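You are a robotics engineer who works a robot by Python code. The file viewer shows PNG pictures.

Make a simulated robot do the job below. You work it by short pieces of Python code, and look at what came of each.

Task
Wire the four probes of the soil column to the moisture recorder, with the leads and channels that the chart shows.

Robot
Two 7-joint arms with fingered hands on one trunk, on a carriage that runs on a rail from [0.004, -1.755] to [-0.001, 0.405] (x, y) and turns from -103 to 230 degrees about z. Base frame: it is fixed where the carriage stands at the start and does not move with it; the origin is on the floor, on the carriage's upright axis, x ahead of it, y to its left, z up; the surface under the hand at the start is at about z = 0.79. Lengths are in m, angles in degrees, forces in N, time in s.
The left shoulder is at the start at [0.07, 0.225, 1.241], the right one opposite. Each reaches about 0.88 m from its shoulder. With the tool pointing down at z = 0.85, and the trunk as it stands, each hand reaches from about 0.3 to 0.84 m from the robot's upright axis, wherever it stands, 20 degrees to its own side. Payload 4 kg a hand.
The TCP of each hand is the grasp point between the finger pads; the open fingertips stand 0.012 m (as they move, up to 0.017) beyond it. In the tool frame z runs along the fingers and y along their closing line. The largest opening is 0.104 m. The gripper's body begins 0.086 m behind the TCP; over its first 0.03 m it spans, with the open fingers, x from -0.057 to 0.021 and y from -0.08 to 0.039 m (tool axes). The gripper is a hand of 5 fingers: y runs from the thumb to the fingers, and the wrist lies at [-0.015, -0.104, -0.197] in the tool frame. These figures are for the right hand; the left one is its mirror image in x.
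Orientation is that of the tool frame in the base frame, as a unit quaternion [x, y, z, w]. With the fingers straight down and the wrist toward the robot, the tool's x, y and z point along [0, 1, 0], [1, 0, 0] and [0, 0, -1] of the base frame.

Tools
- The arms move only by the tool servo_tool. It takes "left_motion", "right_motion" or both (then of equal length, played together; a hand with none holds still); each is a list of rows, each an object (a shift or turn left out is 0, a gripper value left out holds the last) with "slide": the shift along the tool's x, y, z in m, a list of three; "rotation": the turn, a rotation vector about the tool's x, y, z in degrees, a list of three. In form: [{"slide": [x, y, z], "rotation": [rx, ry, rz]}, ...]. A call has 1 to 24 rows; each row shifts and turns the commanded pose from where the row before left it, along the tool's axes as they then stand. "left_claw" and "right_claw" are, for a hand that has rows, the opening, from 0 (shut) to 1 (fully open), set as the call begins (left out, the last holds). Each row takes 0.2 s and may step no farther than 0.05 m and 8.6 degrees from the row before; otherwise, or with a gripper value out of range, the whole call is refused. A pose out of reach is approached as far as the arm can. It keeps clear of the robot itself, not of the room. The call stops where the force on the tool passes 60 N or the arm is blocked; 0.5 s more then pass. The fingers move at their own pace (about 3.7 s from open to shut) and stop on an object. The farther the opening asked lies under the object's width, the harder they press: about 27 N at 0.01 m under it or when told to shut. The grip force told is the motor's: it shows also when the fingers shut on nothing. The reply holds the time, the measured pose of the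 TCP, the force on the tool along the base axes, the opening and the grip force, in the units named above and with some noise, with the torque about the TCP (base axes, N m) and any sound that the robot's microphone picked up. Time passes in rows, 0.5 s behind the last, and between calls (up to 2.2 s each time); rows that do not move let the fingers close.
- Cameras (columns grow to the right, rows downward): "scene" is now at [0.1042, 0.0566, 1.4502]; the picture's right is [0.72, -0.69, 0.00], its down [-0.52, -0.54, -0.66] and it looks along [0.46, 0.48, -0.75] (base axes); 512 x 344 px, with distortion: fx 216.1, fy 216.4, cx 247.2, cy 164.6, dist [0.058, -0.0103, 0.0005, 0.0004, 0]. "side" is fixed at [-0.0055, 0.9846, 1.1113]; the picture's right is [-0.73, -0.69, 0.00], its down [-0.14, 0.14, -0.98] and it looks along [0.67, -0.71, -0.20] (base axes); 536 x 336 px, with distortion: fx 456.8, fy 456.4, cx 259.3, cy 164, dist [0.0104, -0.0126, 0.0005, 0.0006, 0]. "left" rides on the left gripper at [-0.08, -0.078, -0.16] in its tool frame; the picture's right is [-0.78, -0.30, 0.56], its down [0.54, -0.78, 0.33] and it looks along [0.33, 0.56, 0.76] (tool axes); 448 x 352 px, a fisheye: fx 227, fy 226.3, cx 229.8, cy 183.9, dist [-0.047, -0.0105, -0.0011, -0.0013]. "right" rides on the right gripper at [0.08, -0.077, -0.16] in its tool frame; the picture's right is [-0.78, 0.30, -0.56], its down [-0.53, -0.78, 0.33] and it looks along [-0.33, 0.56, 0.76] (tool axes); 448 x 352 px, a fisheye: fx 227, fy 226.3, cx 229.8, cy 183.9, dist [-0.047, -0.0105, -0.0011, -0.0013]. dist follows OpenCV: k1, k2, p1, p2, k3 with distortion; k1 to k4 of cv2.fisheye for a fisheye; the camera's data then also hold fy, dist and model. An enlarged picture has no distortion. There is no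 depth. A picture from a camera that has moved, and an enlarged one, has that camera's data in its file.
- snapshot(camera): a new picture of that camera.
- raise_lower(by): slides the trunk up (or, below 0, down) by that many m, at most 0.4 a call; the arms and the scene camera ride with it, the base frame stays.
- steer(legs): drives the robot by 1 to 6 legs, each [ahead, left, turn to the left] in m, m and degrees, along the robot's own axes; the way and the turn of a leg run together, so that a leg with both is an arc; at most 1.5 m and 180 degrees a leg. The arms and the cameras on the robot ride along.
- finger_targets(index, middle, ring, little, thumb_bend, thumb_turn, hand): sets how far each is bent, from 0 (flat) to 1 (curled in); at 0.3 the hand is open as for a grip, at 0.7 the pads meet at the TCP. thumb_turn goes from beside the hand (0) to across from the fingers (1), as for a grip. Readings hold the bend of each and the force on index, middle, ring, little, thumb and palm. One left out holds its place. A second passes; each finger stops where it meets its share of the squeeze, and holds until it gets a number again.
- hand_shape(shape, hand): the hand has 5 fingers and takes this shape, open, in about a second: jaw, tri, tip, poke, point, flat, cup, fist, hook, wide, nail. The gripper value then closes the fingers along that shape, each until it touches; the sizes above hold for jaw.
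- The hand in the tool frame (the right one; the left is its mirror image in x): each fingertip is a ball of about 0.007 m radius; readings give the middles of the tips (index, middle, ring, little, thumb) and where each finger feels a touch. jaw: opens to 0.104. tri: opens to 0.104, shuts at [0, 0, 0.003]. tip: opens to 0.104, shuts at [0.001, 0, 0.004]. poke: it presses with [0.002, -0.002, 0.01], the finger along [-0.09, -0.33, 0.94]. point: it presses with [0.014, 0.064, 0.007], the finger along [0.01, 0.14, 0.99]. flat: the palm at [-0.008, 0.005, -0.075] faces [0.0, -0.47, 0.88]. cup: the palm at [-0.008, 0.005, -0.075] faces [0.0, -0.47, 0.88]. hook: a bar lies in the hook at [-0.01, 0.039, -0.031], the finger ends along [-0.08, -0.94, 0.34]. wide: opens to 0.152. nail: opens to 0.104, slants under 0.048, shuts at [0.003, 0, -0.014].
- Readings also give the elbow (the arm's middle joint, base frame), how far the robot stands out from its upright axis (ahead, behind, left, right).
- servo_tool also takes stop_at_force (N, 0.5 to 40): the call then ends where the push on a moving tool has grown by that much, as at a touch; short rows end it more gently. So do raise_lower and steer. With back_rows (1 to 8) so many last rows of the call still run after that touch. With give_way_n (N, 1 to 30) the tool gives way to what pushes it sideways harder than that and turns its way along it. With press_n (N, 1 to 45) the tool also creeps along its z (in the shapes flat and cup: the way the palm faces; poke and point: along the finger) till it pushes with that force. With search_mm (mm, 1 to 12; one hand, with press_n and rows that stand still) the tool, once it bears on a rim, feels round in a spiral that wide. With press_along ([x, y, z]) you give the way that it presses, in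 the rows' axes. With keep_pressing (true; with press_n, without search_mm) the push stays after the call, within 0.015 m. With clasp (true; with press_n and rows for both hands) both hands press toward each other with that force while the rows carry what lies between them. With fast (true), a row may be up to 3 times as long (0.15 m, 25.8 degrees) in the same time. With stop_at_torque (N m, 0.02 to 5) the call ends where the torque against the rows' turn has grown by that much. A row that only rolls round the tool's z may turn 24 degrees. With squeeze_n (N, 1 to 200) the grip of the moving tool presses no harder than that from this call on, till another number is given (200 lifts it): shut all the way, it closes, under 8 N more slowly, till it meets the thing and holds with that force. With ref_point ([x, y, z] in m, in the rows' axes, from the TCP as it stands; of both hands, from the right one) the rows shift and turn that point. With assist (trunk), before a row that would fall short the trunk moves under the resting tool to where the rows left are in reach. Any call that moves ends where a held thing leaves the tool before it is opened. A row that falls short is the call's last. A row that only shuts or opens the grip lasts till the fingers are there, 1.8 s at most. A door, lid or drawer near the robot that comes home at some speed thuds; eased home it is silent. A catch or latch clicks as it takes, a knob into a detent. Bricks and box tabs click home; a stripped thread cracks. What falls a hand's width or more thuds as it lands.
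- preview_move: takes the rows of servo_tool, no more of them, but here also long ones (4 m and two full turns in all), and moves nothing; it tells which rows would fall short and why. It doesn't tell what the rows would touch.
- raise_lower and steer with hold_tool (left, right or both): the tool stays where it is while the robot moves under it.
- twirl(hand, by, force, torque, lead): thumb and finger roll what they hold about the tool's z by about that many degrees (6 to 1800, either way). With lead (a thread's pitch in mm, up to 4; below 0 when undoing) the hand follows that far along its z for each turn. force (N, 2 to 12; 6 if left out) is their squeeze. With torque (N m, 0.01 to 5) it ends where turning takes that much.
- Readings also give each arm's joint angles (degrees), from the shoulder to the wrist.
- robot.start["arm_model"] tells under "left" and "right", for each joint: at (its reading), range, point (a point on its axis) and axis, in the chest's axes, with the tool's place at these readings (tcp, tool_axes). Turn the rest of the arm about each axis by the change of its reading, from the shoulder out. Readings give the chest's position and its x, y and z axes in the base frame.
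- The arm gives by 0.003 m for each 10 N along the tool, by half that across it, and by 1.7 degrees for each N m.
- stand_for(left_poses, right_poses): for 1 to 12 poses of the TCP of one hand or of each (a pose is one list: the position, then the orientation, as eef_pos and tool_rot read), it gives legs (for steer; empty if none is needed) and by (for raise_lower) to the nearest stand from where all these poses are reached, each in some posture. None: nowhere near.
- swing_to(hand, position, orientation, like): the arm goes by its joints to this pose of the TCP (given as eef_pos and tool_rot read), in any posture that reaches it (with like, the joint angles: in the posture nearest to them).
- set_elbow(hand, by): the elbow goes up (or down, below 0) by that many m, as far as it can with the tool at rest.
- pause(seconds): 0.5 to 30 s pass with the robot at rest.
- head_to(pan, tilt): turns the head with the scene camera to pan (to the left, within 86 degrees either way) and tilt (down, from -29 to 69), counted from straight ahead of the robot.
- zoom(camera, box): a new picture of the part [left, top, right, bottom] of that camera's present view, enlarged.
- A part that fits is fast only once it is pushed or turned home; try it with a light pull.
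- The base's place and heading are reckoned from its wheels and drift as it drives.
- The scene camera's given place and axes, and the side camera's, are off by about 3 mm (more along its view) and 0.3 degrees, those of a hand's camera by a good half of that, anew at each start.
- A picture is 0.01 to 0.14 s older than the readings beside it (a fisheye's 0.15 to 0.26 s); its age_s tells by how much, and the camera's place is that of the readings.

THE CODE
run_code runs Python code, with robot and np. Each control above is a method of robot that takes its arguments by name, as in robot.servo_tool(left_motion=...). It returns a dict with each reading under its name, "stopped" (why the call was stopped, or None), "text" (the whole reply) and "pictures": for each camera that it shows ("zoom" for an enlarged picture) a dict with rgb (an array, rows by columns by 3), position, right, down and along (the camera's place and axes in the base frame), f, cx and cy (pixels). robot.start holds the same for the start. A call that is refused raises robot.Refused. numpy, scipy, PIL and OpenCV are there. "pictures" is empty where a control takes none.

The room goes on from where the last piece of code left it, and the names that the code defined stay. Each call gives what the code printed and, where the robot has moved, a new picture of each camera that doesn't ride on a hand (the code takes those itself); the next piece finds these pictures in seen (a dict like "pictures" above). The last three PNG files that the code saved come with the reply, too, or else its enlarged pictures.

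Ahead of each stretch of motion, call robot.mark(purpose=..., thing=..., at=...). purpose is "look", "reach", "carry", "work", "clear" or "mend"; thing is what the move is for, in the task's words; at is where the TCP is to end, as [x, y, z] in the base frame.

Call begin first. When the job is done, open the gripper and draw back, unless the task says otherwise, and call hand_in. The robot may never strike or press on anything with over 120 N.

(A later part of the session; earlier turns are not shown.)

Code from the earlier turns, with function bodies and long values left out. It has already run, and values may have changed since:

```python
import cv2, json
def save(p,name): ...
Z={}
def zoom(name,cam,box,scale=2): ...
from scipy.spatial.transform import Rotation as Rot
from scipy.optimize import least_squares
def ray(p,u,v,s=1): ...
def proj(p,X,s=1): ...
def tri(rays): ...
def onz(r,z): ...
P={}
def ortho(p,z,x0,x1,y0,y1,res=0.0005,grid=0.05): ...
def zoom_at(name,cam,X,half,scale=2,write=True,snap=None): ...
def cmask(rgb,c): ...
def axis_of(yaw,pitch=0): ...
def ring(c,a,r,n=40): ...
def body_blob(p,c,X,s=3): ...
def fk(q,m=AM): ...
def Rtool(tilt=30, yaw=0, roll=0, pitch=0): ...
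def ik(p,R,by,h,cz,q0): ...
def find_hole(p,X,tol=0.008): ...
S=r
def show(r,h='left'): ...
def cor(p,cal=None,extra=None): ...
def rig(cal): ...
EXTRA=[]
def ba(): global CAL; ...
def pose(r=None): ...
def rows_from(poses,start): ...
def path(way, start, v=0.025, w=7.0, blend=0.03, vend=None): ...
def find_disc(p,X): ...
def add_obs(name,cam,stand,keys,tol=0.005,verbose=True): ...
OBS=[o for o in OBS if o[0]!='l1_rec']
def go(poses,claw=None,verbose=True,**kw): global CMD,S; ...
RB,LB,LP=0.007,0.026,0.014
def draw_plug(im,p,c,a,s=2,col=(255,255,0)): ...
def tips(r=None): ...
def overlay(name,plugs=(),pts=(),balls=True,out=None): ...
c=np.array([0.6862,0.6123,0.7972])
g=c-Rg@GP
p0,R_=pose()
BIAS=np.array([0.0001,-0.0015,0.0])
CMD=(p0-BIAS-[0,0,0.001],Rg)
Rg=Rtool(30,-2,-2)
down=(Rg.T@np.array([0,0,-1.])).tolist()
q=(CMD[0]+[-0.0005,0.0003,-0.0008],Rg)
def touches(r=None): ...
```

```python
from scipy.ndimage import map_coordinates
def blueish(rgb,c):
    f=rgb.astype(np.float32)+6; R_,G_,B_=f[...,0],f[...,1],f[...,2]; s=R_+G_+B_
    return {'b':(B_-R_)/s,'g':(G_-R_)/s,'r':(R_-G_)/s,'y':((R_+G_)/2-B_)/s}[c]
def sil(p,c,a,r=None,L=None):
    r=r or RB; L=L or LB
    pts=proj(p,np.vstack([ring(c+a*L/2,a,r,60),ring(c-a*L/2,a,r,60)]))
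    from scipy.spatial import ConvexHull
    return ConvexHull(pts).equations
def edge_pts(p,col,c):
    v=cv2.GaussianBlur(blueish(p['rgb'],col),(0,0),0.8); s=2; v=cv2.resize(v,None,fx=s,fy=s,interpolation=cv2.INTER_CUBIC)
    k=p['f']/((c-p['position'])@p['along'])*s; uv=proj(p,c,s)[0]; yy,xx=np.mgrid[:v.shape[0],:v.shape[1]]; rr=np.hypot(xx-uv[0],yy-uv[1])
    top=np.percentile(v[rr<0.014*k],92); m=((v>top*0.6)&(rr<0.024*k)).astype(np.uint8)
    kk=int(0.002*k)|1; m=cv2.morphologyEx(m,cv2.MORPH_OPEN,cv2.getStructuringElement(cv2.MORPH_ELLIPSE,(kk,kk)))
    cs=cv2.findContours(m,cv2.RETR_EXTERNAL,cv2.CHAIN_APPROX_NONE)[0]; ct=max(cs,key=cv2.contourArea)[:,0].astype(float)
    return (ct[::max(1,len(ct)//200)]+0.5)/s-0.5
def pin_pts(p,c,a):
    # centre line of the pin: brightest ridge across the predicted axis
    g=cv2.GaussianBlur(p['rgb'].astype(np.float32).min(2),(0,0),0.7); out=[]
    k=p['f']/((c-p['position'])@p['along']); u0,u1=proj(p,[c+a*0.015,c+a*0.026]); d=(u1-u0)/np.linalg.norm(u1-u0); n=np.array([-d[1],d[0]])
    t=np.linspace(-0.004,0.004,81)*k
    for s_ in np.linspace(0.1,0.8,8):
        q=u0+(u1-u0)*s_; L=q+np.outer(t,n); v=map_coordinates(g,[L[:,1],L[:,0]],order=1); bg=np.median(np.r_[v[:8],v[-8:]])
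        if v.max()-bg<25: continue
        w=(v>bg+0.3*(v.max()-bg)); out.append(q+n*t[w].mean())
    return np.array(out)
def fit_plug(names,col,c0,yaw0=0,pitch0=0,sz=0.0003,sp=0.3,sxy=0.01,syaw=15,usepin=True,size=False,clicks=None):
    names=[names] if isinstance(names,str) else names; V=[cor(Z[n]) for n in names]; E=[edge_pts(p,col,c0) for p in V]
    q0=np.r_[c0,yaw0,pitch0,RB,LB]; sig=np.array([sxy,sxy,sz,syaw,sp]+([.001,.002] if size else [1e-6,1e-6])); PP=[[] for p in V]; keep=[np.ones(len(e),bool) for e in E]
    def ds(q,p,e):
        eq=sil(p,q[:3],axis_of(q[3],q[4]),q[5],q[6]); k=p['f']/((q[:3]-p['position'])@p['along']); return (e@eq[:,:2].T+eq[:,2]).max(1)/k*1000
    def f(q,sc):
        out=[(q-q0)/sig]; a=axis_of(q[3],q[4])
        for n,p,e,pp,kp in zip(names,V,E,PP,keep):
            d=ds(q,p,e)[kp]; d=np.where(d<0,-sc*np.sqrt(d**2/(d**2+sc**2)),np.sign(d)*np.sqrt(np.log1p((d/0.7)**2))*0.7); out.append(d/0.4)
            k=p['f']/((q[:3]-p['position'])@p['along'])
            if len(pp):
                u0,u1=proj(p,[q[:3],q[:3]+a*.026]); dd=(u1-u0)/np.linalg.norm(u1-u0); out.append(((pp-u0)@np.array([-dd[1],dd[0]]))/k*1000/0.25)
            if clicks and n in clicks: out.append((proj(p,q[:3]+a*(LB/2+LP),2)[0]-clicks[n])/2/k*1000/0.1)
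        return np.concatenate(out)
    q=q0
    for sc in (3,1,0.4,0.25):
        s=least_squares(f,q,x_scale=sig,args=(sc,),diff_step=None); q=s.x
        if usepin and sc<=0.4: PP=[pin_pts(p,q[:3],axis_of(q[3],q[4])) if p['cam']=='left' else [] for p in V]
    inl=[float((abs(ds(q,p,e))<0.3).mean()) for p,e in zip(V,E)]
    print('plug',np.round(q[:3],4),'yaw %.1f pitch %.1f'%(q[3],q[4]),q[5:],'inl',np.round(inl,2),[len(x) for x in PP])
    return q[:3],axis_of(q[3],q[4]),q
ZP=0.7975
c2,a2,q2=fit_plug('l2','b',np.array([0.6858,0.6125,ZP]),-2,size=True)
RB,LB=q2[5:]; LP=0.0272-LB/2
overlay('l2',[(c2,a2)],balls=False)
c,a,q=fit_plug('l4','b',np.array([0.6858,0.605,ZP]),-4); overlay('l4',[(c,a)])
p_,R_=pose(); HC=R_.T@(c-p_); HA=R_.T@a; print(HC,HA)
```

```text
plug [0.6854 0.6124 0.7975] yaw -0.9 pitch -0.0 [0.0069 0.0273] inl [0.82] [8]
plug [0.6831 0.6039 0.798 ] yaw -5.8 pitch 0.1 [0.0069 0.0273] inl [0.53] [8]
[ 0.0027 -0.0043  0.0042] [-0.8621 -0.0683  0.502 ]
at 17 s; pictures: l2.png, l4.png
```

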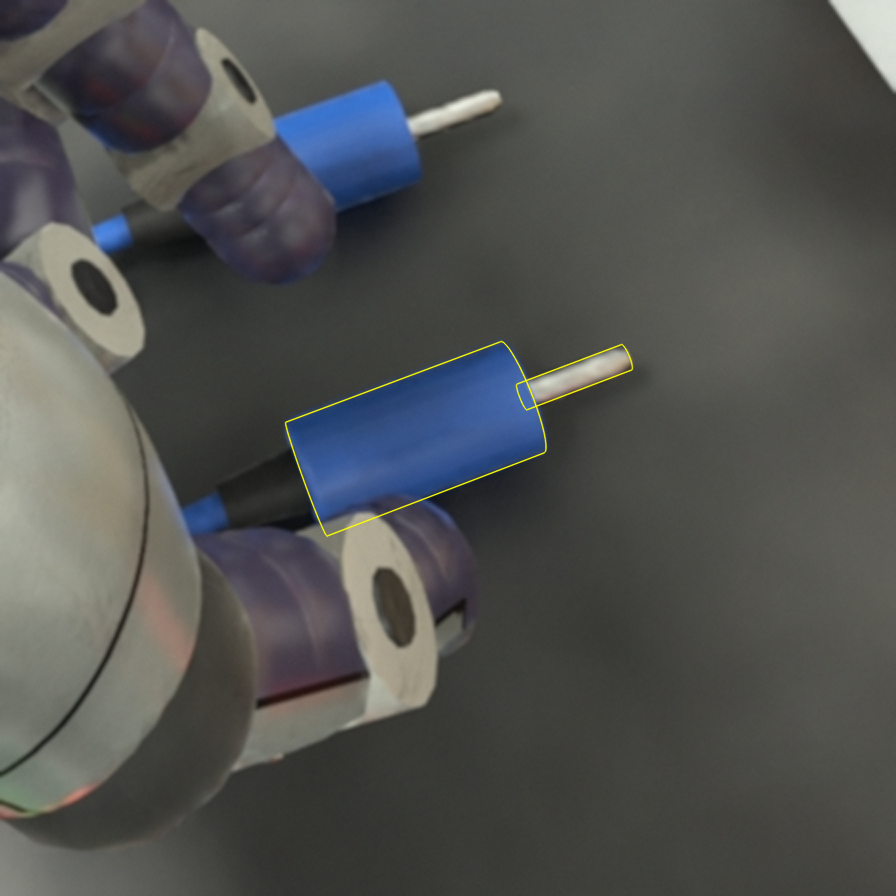

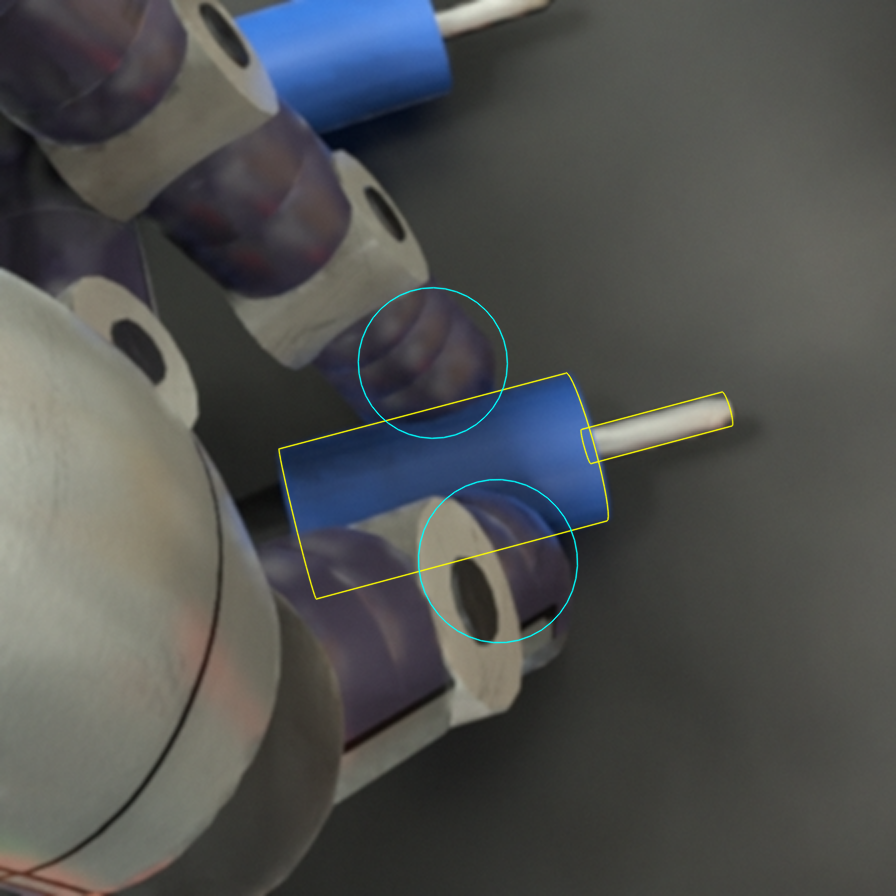

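```python
AX=axis_of(CAL[24]); TIP=0.0272
def held_R(roll=0,tilt=30):
    R=Rtool(tilt,0,roll); a=R@HA; v=np.cross(a,AX); return Rot.from_rotvec(v/np.linalg.norm(v)*np.arcsin(np.linalg.norm(v))).as_matrix()@R
def at_sock(k,gap,R,off=(0,0,0)):
    return (P[k]+np.array(off)-AX*(gap+TIP)-R@HC-BIAS,R)
Ri=held_R(0); e=at_sock('ch1',0.012,Ri)
robot.mark(purpose='carry',thing='blue lead plug to recorder channel 1',at=at_sock('ch1',-LP,Ri)[0].tolist())
p0=CMD[0]
ps=[(p0+[0,0,0.004],Rg),(p0+[0,0,0.012],Rg)]
ps+=path([(p0+[0,-0.005,0.07],Rg),(np.array([0.69,0.52,0.915]),Ri),(e[0]+[-0.012,-0.005,0.045],Ri),e],ps[-1],v=0.02,blend=0.035)
go(ps)
def look_sock(tag,k,side=True):
    p_,R_=pose(); c=p_+R_@HC; a=R_@HA
    zoom_at('l'+tag,'left',c+a*0.02,42)
    if side: zoom_at('sd'+tag,'side',c+a*0.01,45)
    return c,a
c,a=look_sock('5','ch1'); overlay('l5',[(c,a)],[P['ch1'],P['ch2']]); overlay('sd5',[(c,a)],[P['ch1'],P['ch2']])
```

```text
t 20.7 stopped None pos [0.7054, 0.4588, 0.8436] F [-0.1, 0.3, 0.2] T [-0.02, 0.04, 0.01] w 0.0047 gf 12.0 ff [11.5, 0.0, 0.1, 0.1, 11.1, 0.0]
 bend [0.68, 1.0, 1.0, 1.0, 0.65, 1.0] tips [[-0.0026, 0.007, 0.0054], [0.0086, -0.0024, -0.0589], [0.0255, -0.004, -0.0656], [0.0373, -0.0045, -0.0708], [-0.0022, -0.0153, 0.0024]]
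 q [12.7, 13.6, 16.6, 92.3, -35.2, -93.0, 111.5] elbow [0.2996, 0.4252, 0.924] chest [-0.0009, 0.2515, 1.2414]
  left_touch [[-0.002, 0.0028, 0.0044], None, None, None, [-0.0016, -0.0104, 0.0052]]
  left joints allow a turn about the tool's z of [360.0, -200.0]
 err mm [-1.1 -0.4 -1.6] deg [-0.15 -0.06 -0.05]
at 21 s; pictures: scene, side, l5.png, sd5.png
```

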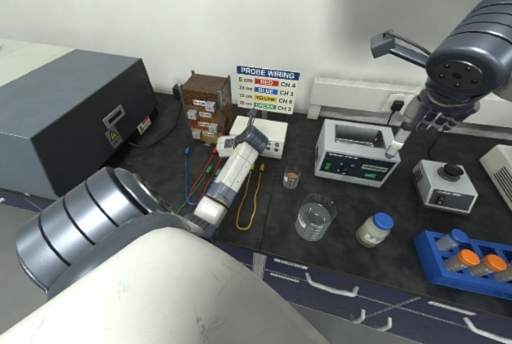

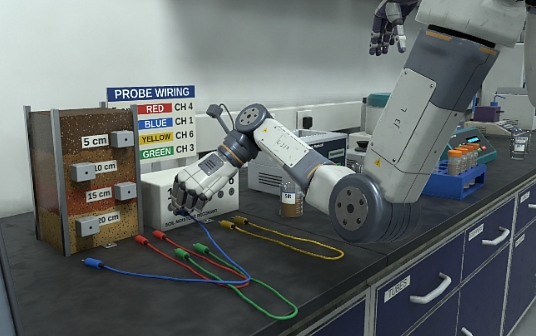

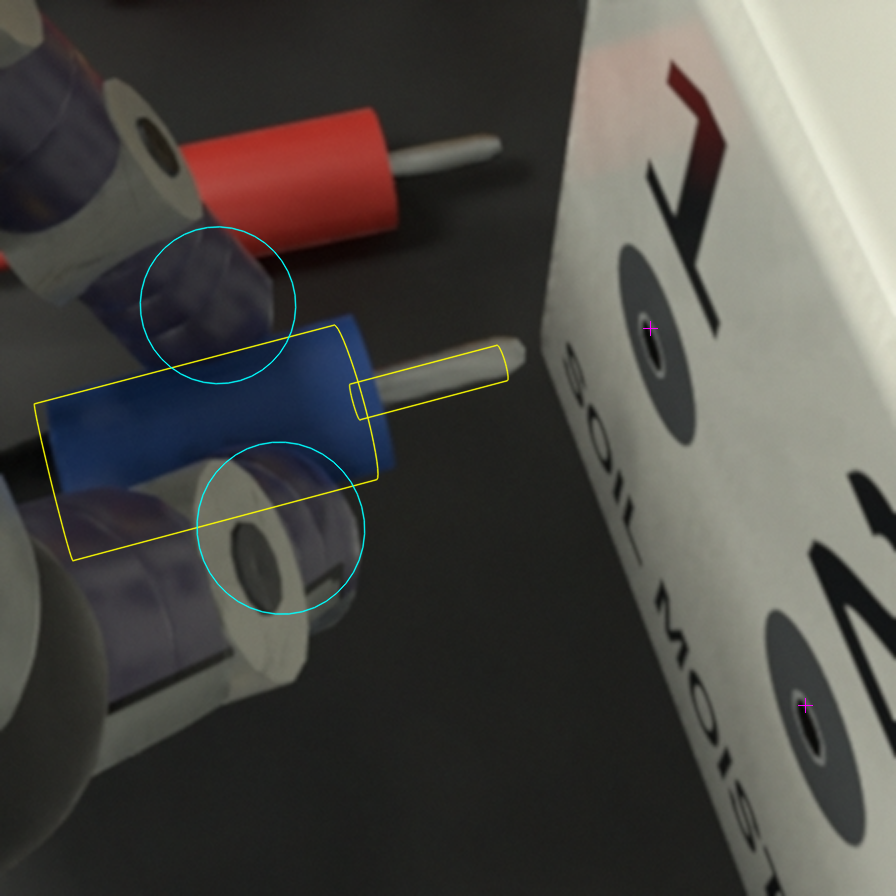

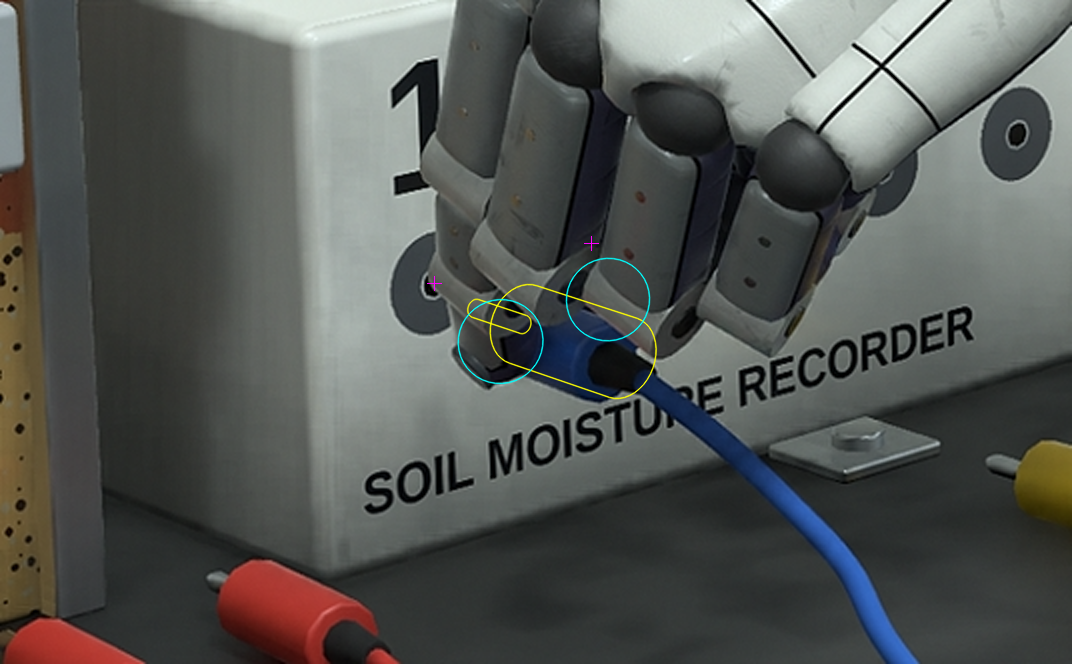

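```python
def cor(p,cal=None,extra=None):
    if cal is None: cal=CAL; extra=p.get('extra')
    i={'side':0,'scene':6,'left':12}[p['cam']]; d=cal[i:i+6]
    if extra is not None: d=d+extra
    M=np.array([p['right'],p['down'],p['along']]).T; o=np.array(p['position'])+M@d[:3]*1e-3
    M=M@Rot.from_rotvec(np.radians(d[3:])).as_matrix()
    if p.get('stand',1)==0 or p['cam']=='side':
        C=Rot.from_euler('z',cal[20],degrees=True).as_matrix(); o=C@o+np.array([cal[18],cal[19],0])*1e-3; M=C@M
    q=dict(p); q.update(position=o,right=M[:,0],down=M[:,1],along=M[:,2]); return q
def ba(verbose=True):
    global CAL,AX
    names=sorted({n for n,_,_ in OBS}); grp=lambda n:n.split('_')[0]; mov=sorted({grp(n) for n in names if Z[n]['cam']!='side'})
    sig=np.array([3,3,5,.3,.3,.3]*2+[1.7,1.7,2.5,.17,.17,.17]+[2,3,.4]+[20,20,20,2,1]+[.4,.4,.4,.07,.07,.07]*len(mov))
    ex=lambda c,n: c[26+6*mov.index(grp(n)):32+6*mov.index(grp(n))] if Z[n]['cam']!='side' else None
    def f(c):
        G=rig(c); C={n:cor(Z[n],c,ex(c,n)) for n in names}; out=[c/sig]
        for n,k,uv in OBS: out.append((proj(C[n],G[k])[0]-uv)/0.4)
        for e in EXTRA: out.append(e(c,G))
        return np.concatenate(out)
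    s=least_squares(f,np.zeros(len(sig)),x_scale=sig); CAL=s.x[:26]
    for n in names: Z[n]['extra']=ex(s.x,n)
    sd=np.sqrt(np.diag(np.linalg.inv(s.jac.T@s.jac)))
    for nm,a,b in ([('side',0,6),('scene',6,12),('left',12,18),('odo',18,21)] if verbose else [])+[('rig',21,26)]: print(nm,np.round(CAL[a:b],2),np.round(sd[a:b],2))
    e=s.fun[len(sig):]; print('res',e.std(),abs(e).max()); P.update(rig(CAL)); AX=axis_of(CAL[24])
def click(n,k,u,v): OBS.append((n,k,(np.array([u,v])+.5)/2-.5))
click('l5','ch1',652,345); click('l5','ch2',809,727.5)
EXTRA.append(lambda c,G: np.array([(G['ch1'][2]-0.05-0.7908)/0.0007]))
ba(); print(Z['l5']['extra'])
cc,aa,q=fit_plug(['l5','sd5'],'b',c+[0.0015,0,0],0,0,sz=0.002,sp=5)
overlay('l5',[(cc,aa)],[P['ch1'],P['ch2']])
zoom_at('sd5b','side',cc,20); overlay('sd5b',[(cc,aa)],[P['ch1'],cc-aa*LB/2,cc-aa*0.024],out='sd5c')
print('tip-sock',(cc+aa*TIP-P['ch1'])*1000,'touch',touches())
```

```text
side [-0.91 -0.23 -2.13  0.01  0.26  0.04] [1.97 1.97 1.18 0.1  0.12 0.11]
scene [-2.83  2.28 -4.03  0.27  0.07 -0.03] [1.81 1.73 1.03 0.11 0.12 0.1 ]
left [-0.75  2.46 -2.38  0.05  0.23  0.37] [0.59 0.55 0.7  0.07 0.08 0.09]
odo [ 2.5  -1.61  0.23] [0.91 1.28 0.08]
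rig [-1.9   0.95  2.42  0.2   0.3 ] [0.62 0.5  0.65 0.11 0.16]
res 0.6369091278754567 2.966388109426461
[ 0.3806 -0.5064  0.541   0.0309  0.0021 -0.0661]
plug [0.7075 0.4551 0.8401] yaw -2.7 pitch 8.2 [0.0069 0.0273] inl [0.53 0.29] [8, 0]
tip-sock [-11.3858   1.4232   3.2905] touch [array([0.7091, 0.4619, 0.8408]), array([0.7101, 0.4487, 0.8399])]
at 21 s; pictures: l5.png, sd5b.png, sd5c.png
```

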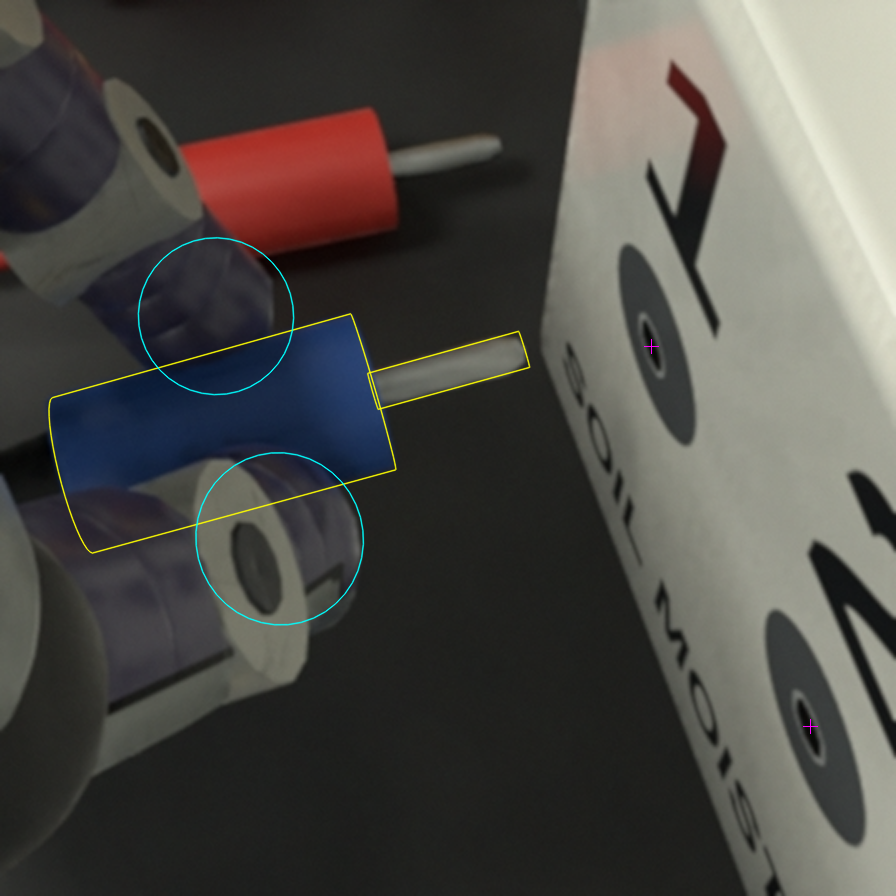

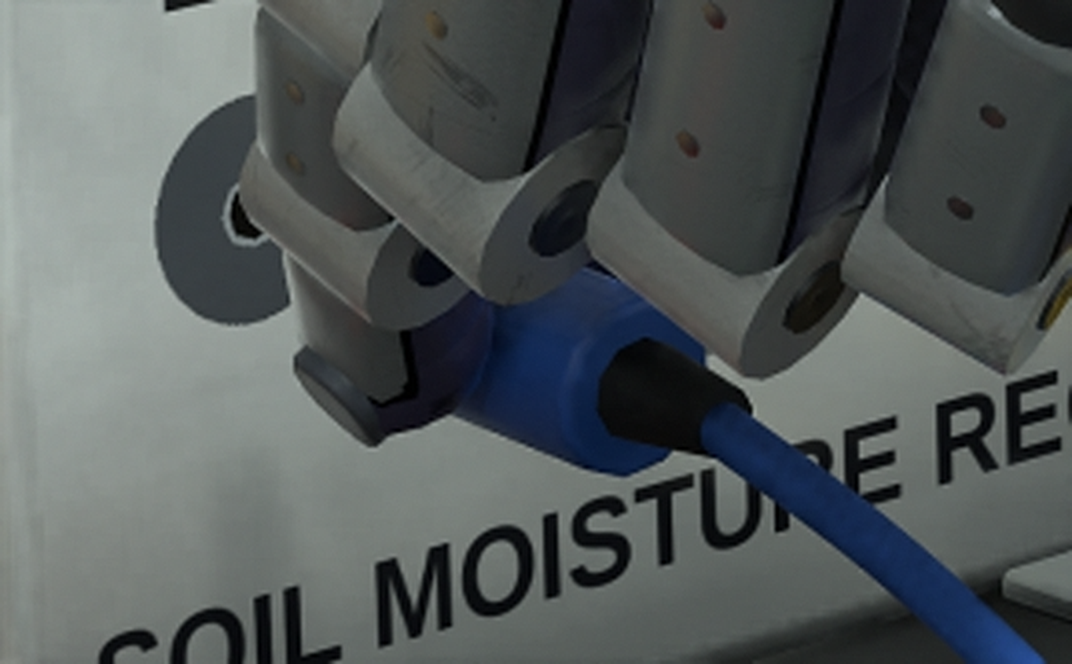

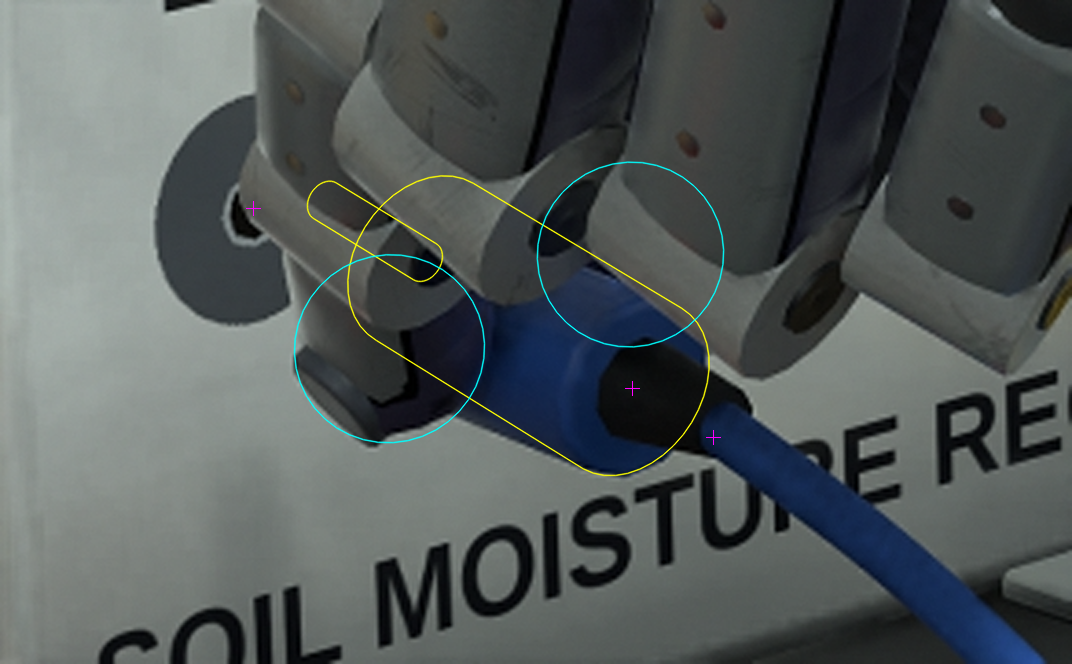

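```python
def rig(cal):
    x,y,z,yaw,dy,dx=cal[21:27]; C=Rot.from_euler('z',yaw,degrees=True).as_matrix(); o=np.array([748+x,366.5+y,838.3+z])*1e-3
    L={'ch%d'%(i+1):[0,0.085-0.034*i,0] for i in range(6)}; c=0.22+dy*1e-3; dx=dx*1e-3
    L.update(p5=[dx,c-.04,.15],p10=[dx,c+.04,.10],p15=[dx,c-.04,.05],p20=[dx,c+.04,0])
    return {k:o+C@np.array(v) for k,v in L.items()}
def ba(verbose=True):
    global CAL,AX
    names=sorted({n for n,_,_ in OBS}); grp=lambda n:n.split('_')[0]; mov=sorted({grp(n) for n in names if Z[n]['cam']!='side'})
    sig=np.array([3,3,5,.3,.3,.3]*2+[1.7,1.7,2.5,.17,.17,.17]+[2,3,.4]+[20,20,20,2,1,1]+[.8,.8,.8,.12,.12,.12]*len(mov))
    ex=lambda c,n: c[27+6*mov.index(grp(n)):33+6*mov.index(grp(n))] if Z[n]['cam']!='side' else None
    def f(c):
        G=rig(c); C={n:cor(Z[n],c,ex(c,n)) for n in names}; out=[c/sig]
        for n,k,uv in OBS: out.append((proj(C[n],G[k])[0]-uv)/0.3)
        for e in EXTRA: out.append(e(c,G))
        return np.concatenate(out)
    s=least_squares(f,np.zeros(len(sig)),x_scale=sig); CAL=s.x[:27]
    for n in names: Z[n]['extra']=ex(s.x,n)
    sd=np.sqrt(np.diag(np.linalg.inv(s.jac.T@s.jac)))
    for nm,a,b in ([('side',0,6),('scene',6,12),('left',12,18),('odo',18,21)] if verbose else [])+[('rig',21,27)]: print(nm,np.round(CAL[a:b],2),np.round(sd[a:b],2))
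    if verbose:
        for i,m in enumerate(mov): print(m,np.round(s.x[27+6*i:33+6*i],2))
    e=s.fun[len(sig):]; print('res',e.std(),abs(e).max()); P.update(rig(CAL)); AX=axis_of(CAL[24])
ba()
def fit_plug(names,col,c0,yaw0=0,pitch0=0,sz=0.0003,sp=0.3,sxy=0.01,syaw=15,usepin=True,clicks=(),scales=(3,1,0.4,0.25),edges=None):
    names=[names] if isinstance(names,str) else names; V=[cor(Z[n]) for n in names]
    E=[(np.array(edges[n],float).reshape(-1,2)+.5)/2-.5 if edges and n in edges else edge_pts(p,col,c0) for n,p in zip(names,V)]
    q0=np.r_[c0,yaw0,pitch0]; sig=np.array([sxy,sxy,sz,syaw,sp]); PP=[[] for p in V]
    def ds(q,p,e):
        eq=sil(p,q[:3],axis_of(q[3],q[4])); k=p['f']/((q[:3]-p['position'])@p['along']); return (e@eq[:,:2].T+eq[:,2]).max(1)/k*1000
    def f(q,sc):
        out=[(q-q0)/sig]; a=axis_of(q[3],q[4])
        for n,p,e,pp in zip(names,V,E,PP):
            d=ds(q,p,e)
            if edges and n in edges: out.append(d/0.12)
            else:
                d=np.where(d<0,-sc*np.sqrt(d**2/(d**2+sc**2)),np.sign(d)*np.sqrt(np.log1p((d/0.7)**2))*0.7); out.append(d/0.8)
            k=p['f']/((q[:3]-p['position'])@p['along'])
            if len(pp):
                u0,u1=proj(p,[q[:3],q[:3]+a*.026]); dd=(u1-u0)/np.linalg.norm(u1-u0); out.append(((pp-u0)@np.array([-dd[1],dd[0]]))/k*1000/0.25)
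        for n,s_,u,v in clicks:
            p=cor(Z[n]); k=p['f']/((q[:3]-p['position'])@p['along']); out.append((proj(p,q[:3]+a*s_,2)[0]-[u,v])/2/k*1000/0.25)
        return np.concatenate(out)
    q=q0
    for sc in scales:
        s=least_squares(f,q,x_scale=sig,args=(sc,)); q=s.x
        if usepin and sc<=0.4: PP=[pin_pts(p,q[:3],axis_of(q[3],q[4])) if p['cam']=='left' else [] for p in V]
    inl=[float((abs(ds(q,p,e))<0.3).mean()) for p,e in zip(V,E)]
    print('plug',np.round(q[:3],4),'yaw %.1f pitch %.1f'%(q[3],q[4]),'inl',np.round(inl,2),[len(x) for x in PP],'cost %.1f'%s.cost)
    return q[:3],axis_of(q[3],q[4]),q
cc,aa,q=fit_plug(['l5','sd5b'],'b',c+[0.0015,0,0],0,0,sz=0.002,sp=5,clicks=[('sd5b',-LB/2,634,388),('sd5b',-0.0243,722,425)],edges={'sd5b':[455,414,520,442,590,470,705,352,665,452]})
overlay('l5',[(cc,aa)],[P['ch1'],P['ch2']])
overlay('sd5b',[(cc,aa)],[P['ch1'],cc-aa*LB/2,cc-aa*0.0243],out='sd5c')
print('tip-sock',(cc+aa*TIP-P['ch1'])*1000,'touch',touches())
```

```text
side [-0.25 -0.18 -1.57 -0.    0.08  0.02] [1.89 1.8  1.24 0.09 0.13 0.1 ]
scene [-1.95  0.03 -2.75  0.18 -0.02 -0.11] [1.71 1.67 1.1  0.12 0.13 0.12]
left [-0.62  1.38 -1.41 -0.08  0.15  0.23] [0.75 0.71 0.79 0.08 0.09 0.1 ]
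odo [ 1.54 -1.81  0.17] [1.11 1.47 0.11]
rig [-1.32  2.09  2.41  0.37  0.01  0.24] [0.84 0.75 0.65 0.13 0.13 0.2 ]
l0 [ 0.21 -0.23  0.51 -0.09 -0.01 -0.14]
l1 [-0.05  0.55  0.59 -0.17 -0.04 -0.1 ]
l2 [-1.03  0.62 -2.06  0.23  0.16  0.51]
l5 [ 0.73 -0.63  0.82 -0.01 -0.03 -0.16]
s1 [-0.07 -0.05  0.07  0.01 -0.02 -0.08]
sc [-0.07  0.05 -0.14  0.02  0.01  0.07]
res 0.3618706021051695 1.3739699223038808
plug [0.7078 0.4568 0.8391] yaw -0.8 pitch 2.3 inl [0.38 1.  ] [8, 0] cost 13.5
tip-sock [-11.1768   2.8323  -0.5357] touch [array([0.7091, 0.4619, 0.8408]), array([0.7101, 0.4487, 0.8399])]
at 21 s; pictures: l5.png, sd5c.png
```

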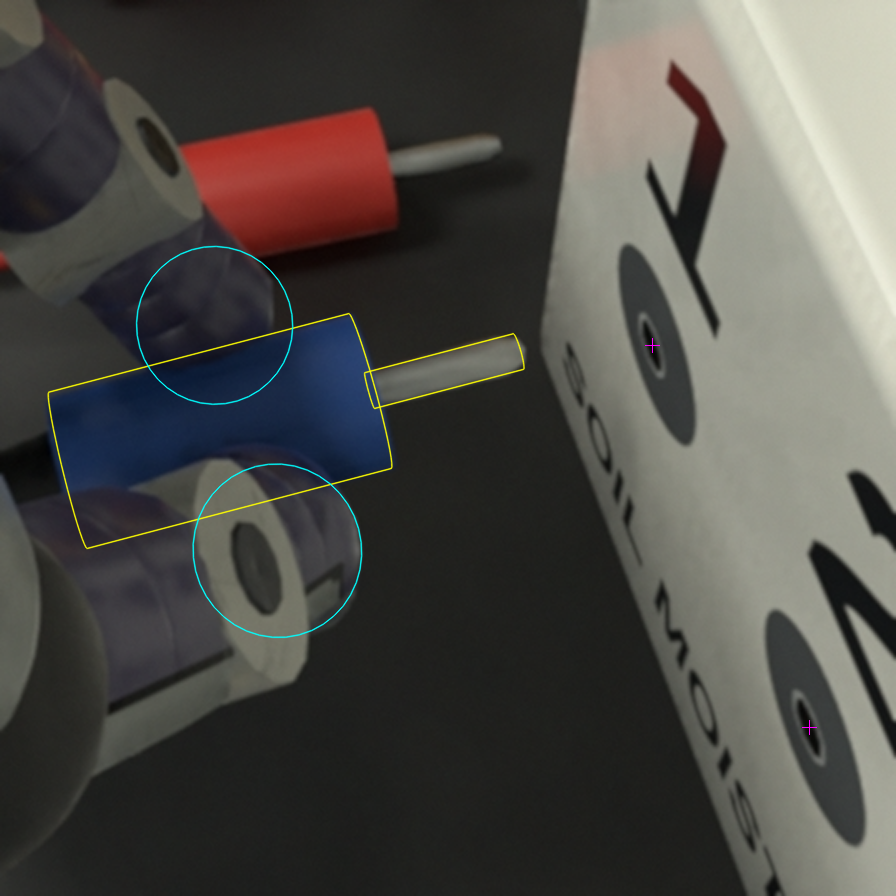

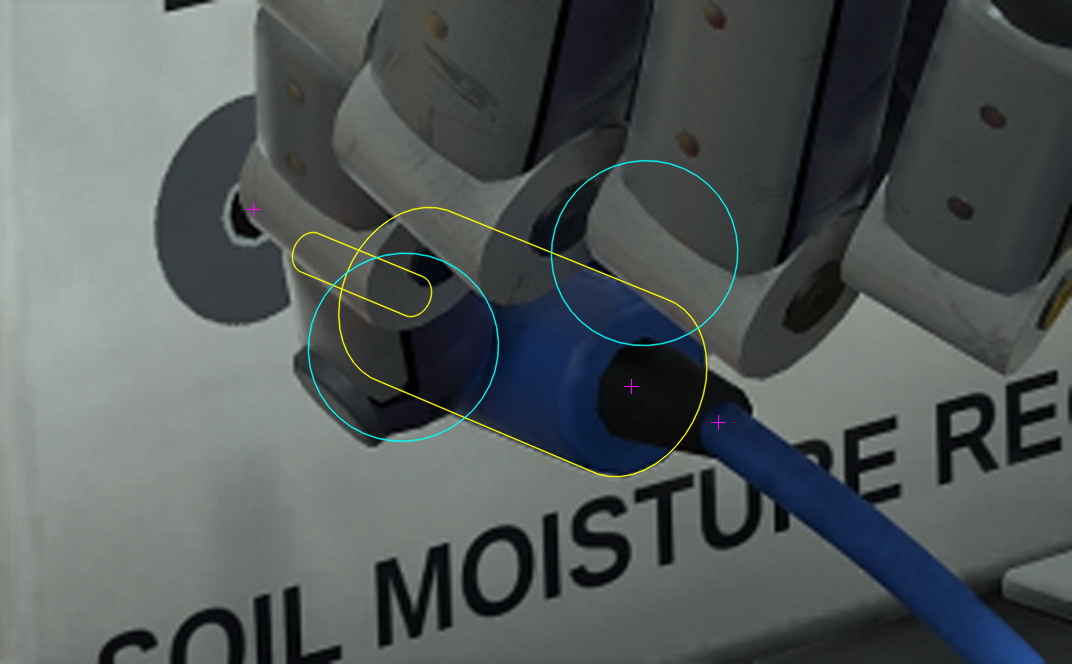

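```python
def aligned(cc,aa,k,gap,off=(0,0,0)):
    v=np.cross(aa,AX); dR=Rot.from_rotvec(v).as_matrix(); tip=cc+aa*TIP; p_,R_=pose()
    new=P[k]+np.array(off)-AX*gap+dR@(p_-tip)
    return (CMD[0]+new-p_,dR@CMD[1])
def track(cc,aa,old,new):
    dR=new[1]@old[1].T; return new[0]+dR@(cc-old[0]),dR@aa
old=CMD; e=aligned(cc,aa,'ch1',0.002,(0,0,-0.0002))
go(path([e],CMD,v=0.004,blend=0.003)); c,a=track(cc,aa,old,e)
zoom_at('l6','left',c+a*0.012,38); zoom_at('sd6','side',c,22)
overlay('l6',[(c,a)],[P['ch1'],P['ch2']],balls=False); overlay('sd6',[(c,a)],[P['ch1'],c-a*LB/2,c-a*0.0243],balls=False)
```

```text
t 22.0 stopped None pos [0.7151, 0.4548, 0.8452] F [0.1, -0.3, -0.9] T [0.01, 0.04, -0.01] w 0.0047 gf 12.3 ff [11.5, 0.1, 0.0, 0.1, 11.0, 0.0]
 bend [0.68, 1.0, 1.0, 1.0, 0.65, 1.0] tips [[-0.0026, 0.007, 0.0054], [0.0086, -0.0024, -0.0589], [0.0255, -0.004, -0.0656], [0.0373, -0.0045, -0.0708], [-0.0022, -0.0153, 0.0024]]
 q [16.5, 14.0, 16.3, 88.3, -35.6, -94.7, 110.7] elbow [0.3197, 0.4205, 0.9307] chest [-0.0009, 0.2499, 1.2425]
  left_touch [[-0.0024, 0.0033, 0.0046], None, None, None, [-0.0006, -0.0104, 0.0052]]
  left joints allow a turn about the tool's z of [150.0, -180.0]
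 err mm [-0.7 -0.9 -1.5] deg [-0.08 -0.07 -0.01]
at 22 s; pictures: scene, side, l6.png, sd6.png
```

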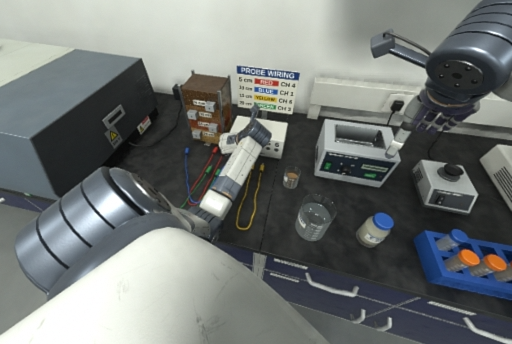

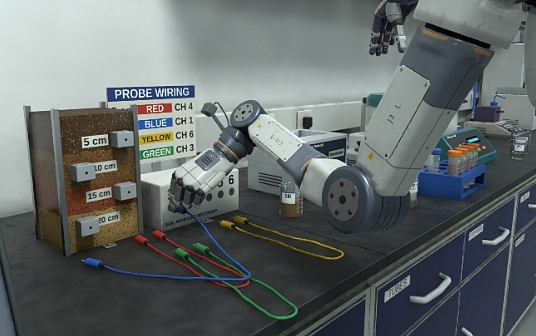

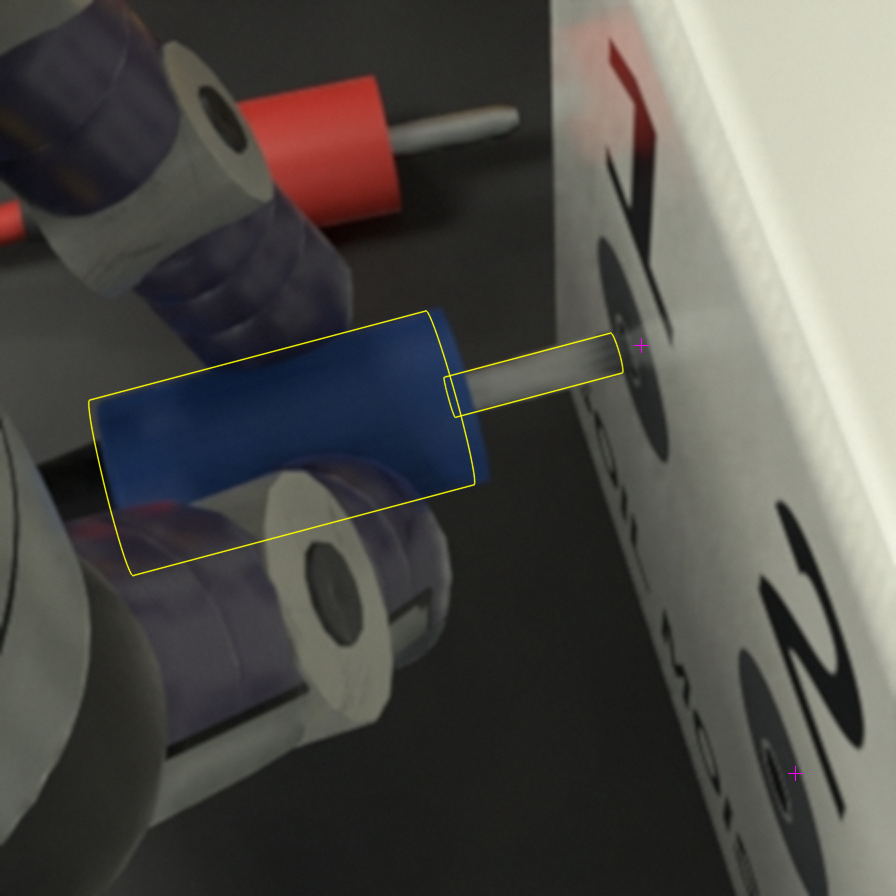

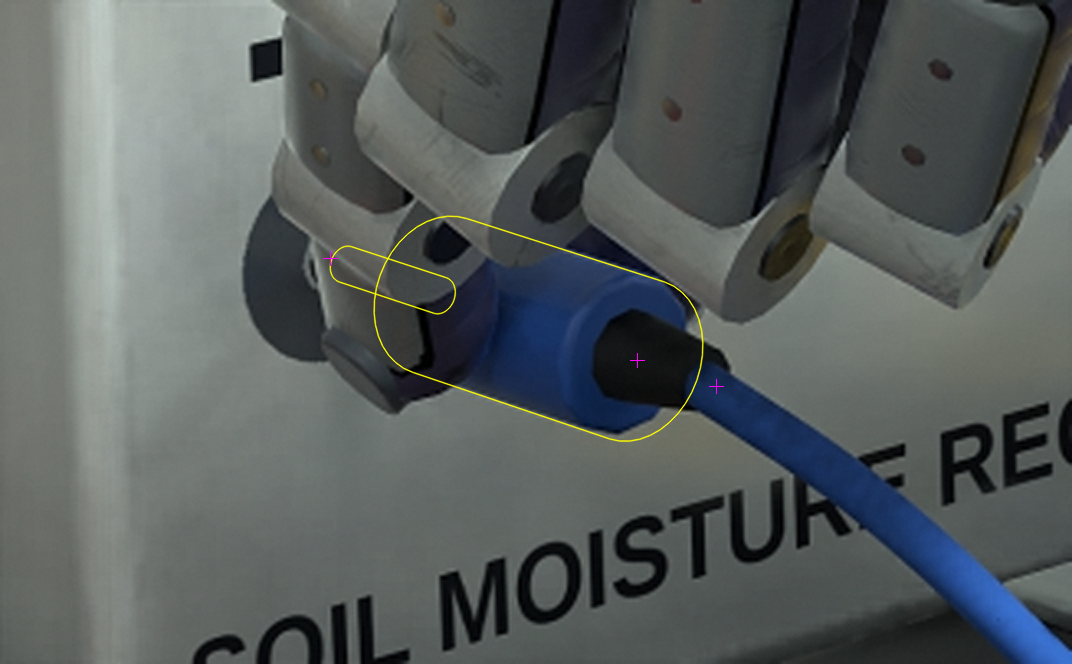

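```python
robot.mark(purpose='work',thing='blue lead plug into recorder channel 1',at=(CMD[0]+AX*0.014).tolist())
st=pose()[0]
ps=[(CMD[0]+AX*0.002*i+[0,0,-0.0003],CMD[1]) for i in range(1,10)]
go(ps,stop_at_force=10); print((pose()[0]-st)*1000)
cs=P['ch1']-AX*LB/2
zoom_at('l7','left',cs+a*0.008,38); zoom_at('sd7','side',cs,22)
overlay('l7',[(cs,AX)],[P['ch1'],P['ch2']],balls=False); overlay('sd7',[(cs,AX)],[P['ch1'],cs-a*LB/2,cs-a*0.0243],balls=False)
```

```text
t 24.8 stopped stopped in row 9 (left hand): the force on the tool changed by as much as was asked; the commanded pose now lies on the row's line, as far along as the tool got pos [0.7277, 0.4537, 0.8457] F [-4.2, -0.7, 0.5] T [0.0, -0.01, -0.04] w 0.0026 gf 26.3 ff [24.3, 0.1, 0.0, 0.0, 24.3, 0.0]
 bend [0.68, 1.0, 1.0, 1.0, 0.65, 1.0] tips [[-0.0009, 0.0069, 0.0037], [0.0086, -0.0024, -0.0589], [0.0255, -0.004, -0.0656], [0.0373, -0.0045, -0.0708], [-0.0007, -0.0134, 0.0036]]
 q [18.6, 14.5, 16.3, 85.3, -35.6, -94.0, 110.5] elbow [0.3314, 0.4147, 0.9363] chest [-0.0008, 0.2495, 1.2421]
  left_touch [[-0.0014, 0.004, 0.0048], None, None, None, [0.0014, -0.0091, 0.0038]]
  left joints allow a turn about the tool's z of [150.0, -150.0]
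  stopped in row 9 (left hand) the force on the tool changed by as much as was asked; the commanded pose now lies on the row's line, as far along as the tool got
 err mm [-6.1 -2.2 -0.7] deg [-0.09  0.18 -0.01]
[12.6 -1.1  0.5]
at 25 s; pictures: scene, side, l7.png, sd7.png
```

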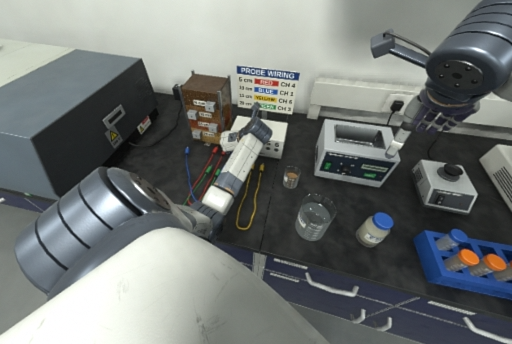

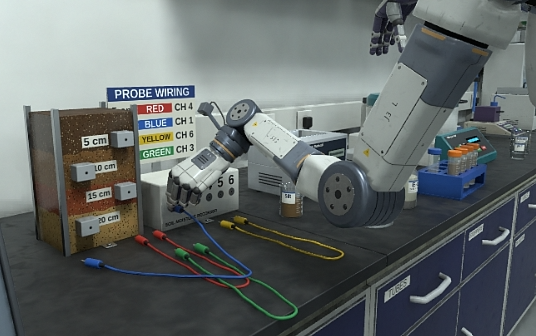

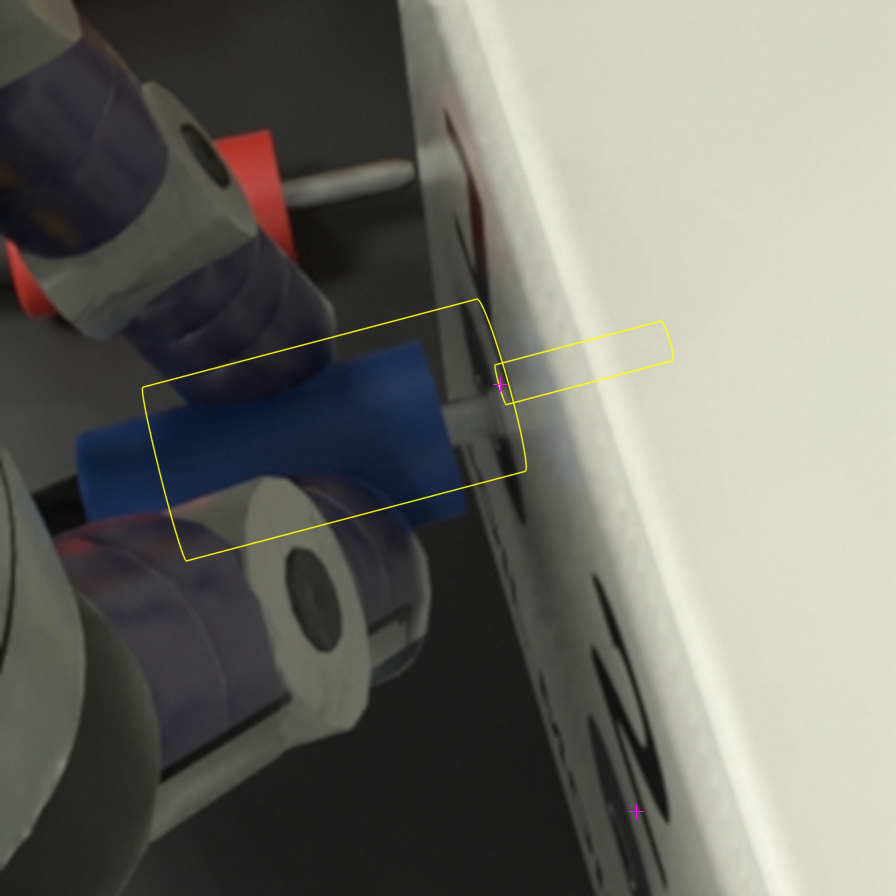

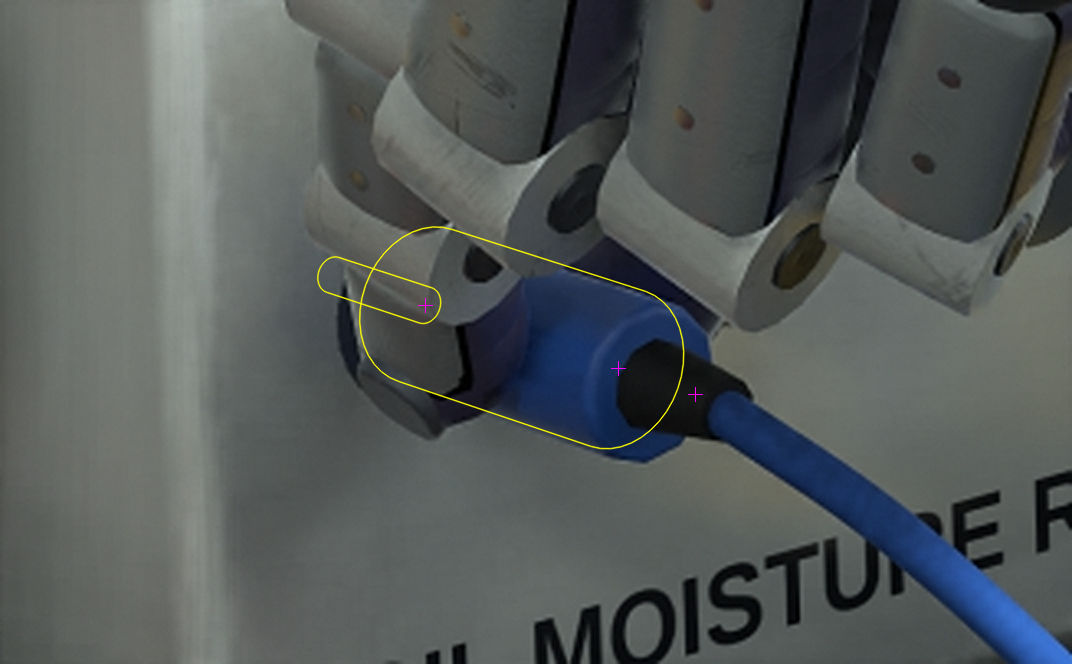

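```python
def press(n,rows=6,**kw):
    global CMD
    st=pose()[0]; go([CMD]*rows,press_n=n,press_along=(CMD[1].T@AX).tolist(),**kw); print('moved',(pose()[0]-st)*1000)
press(18)
zoom_at('l8','left',cs+a*0.008,38); zoom_at('sd8','side',cs,22)
overlay('l8',[],[P['ch1'],P['ch2']],balls=False); overlay('sd8',[(cs,AX)],[P['ch1'],cs-a*LB/2,cs-a*0.0243],balls=False)
```

```text
t 26.2 stopped None pos [0.7328, 0.4548, 0.8473] F [-12.0, -0.9, 2.2] T [-0.05, 0.02, -0.03] w 0.0026 gf 27.3 ff [24.8, 0.0, 0.1, 0.0, 25.5, 0.0]
 bend [0.68, 1.0, 1.0, 1.0, 0.65, 1.0] tips [[-0.0009, 0.0069, 0.0037], [0.0086, -0.0024, -0.0589], [0.0255, -0.004, -0.0656], [0.0373, -0.0045, -0.0708], [-0.0003, -0.0128, 0.0033]]
 q [19.8, 14.8, 16.2, 83.5, -35.7, -93.7, 110.6] elbow [0.3351, 0.4123, 0.9393] chest [-0.0026, 0.2506, 1.2417]
  left_mean force [-9.43, 0.01, 1.42]
  left_touch [[-0.0008, 0.0044, 0.0043], None, None, None, [0.0014, -0.0097, 0.0034]]
  right_mean force [0.21, -0.03, -0.08]
  left joints allow a turn about the tool's z of [150.0, -140.0]
  heard snap
 err mm [5.1 1.1 1.6] deg [0.11 0.12 0.03]
moved [5.1 1.1 1.6]
at 26 s; pictures: scene, side, l8.png, sd8.png
```

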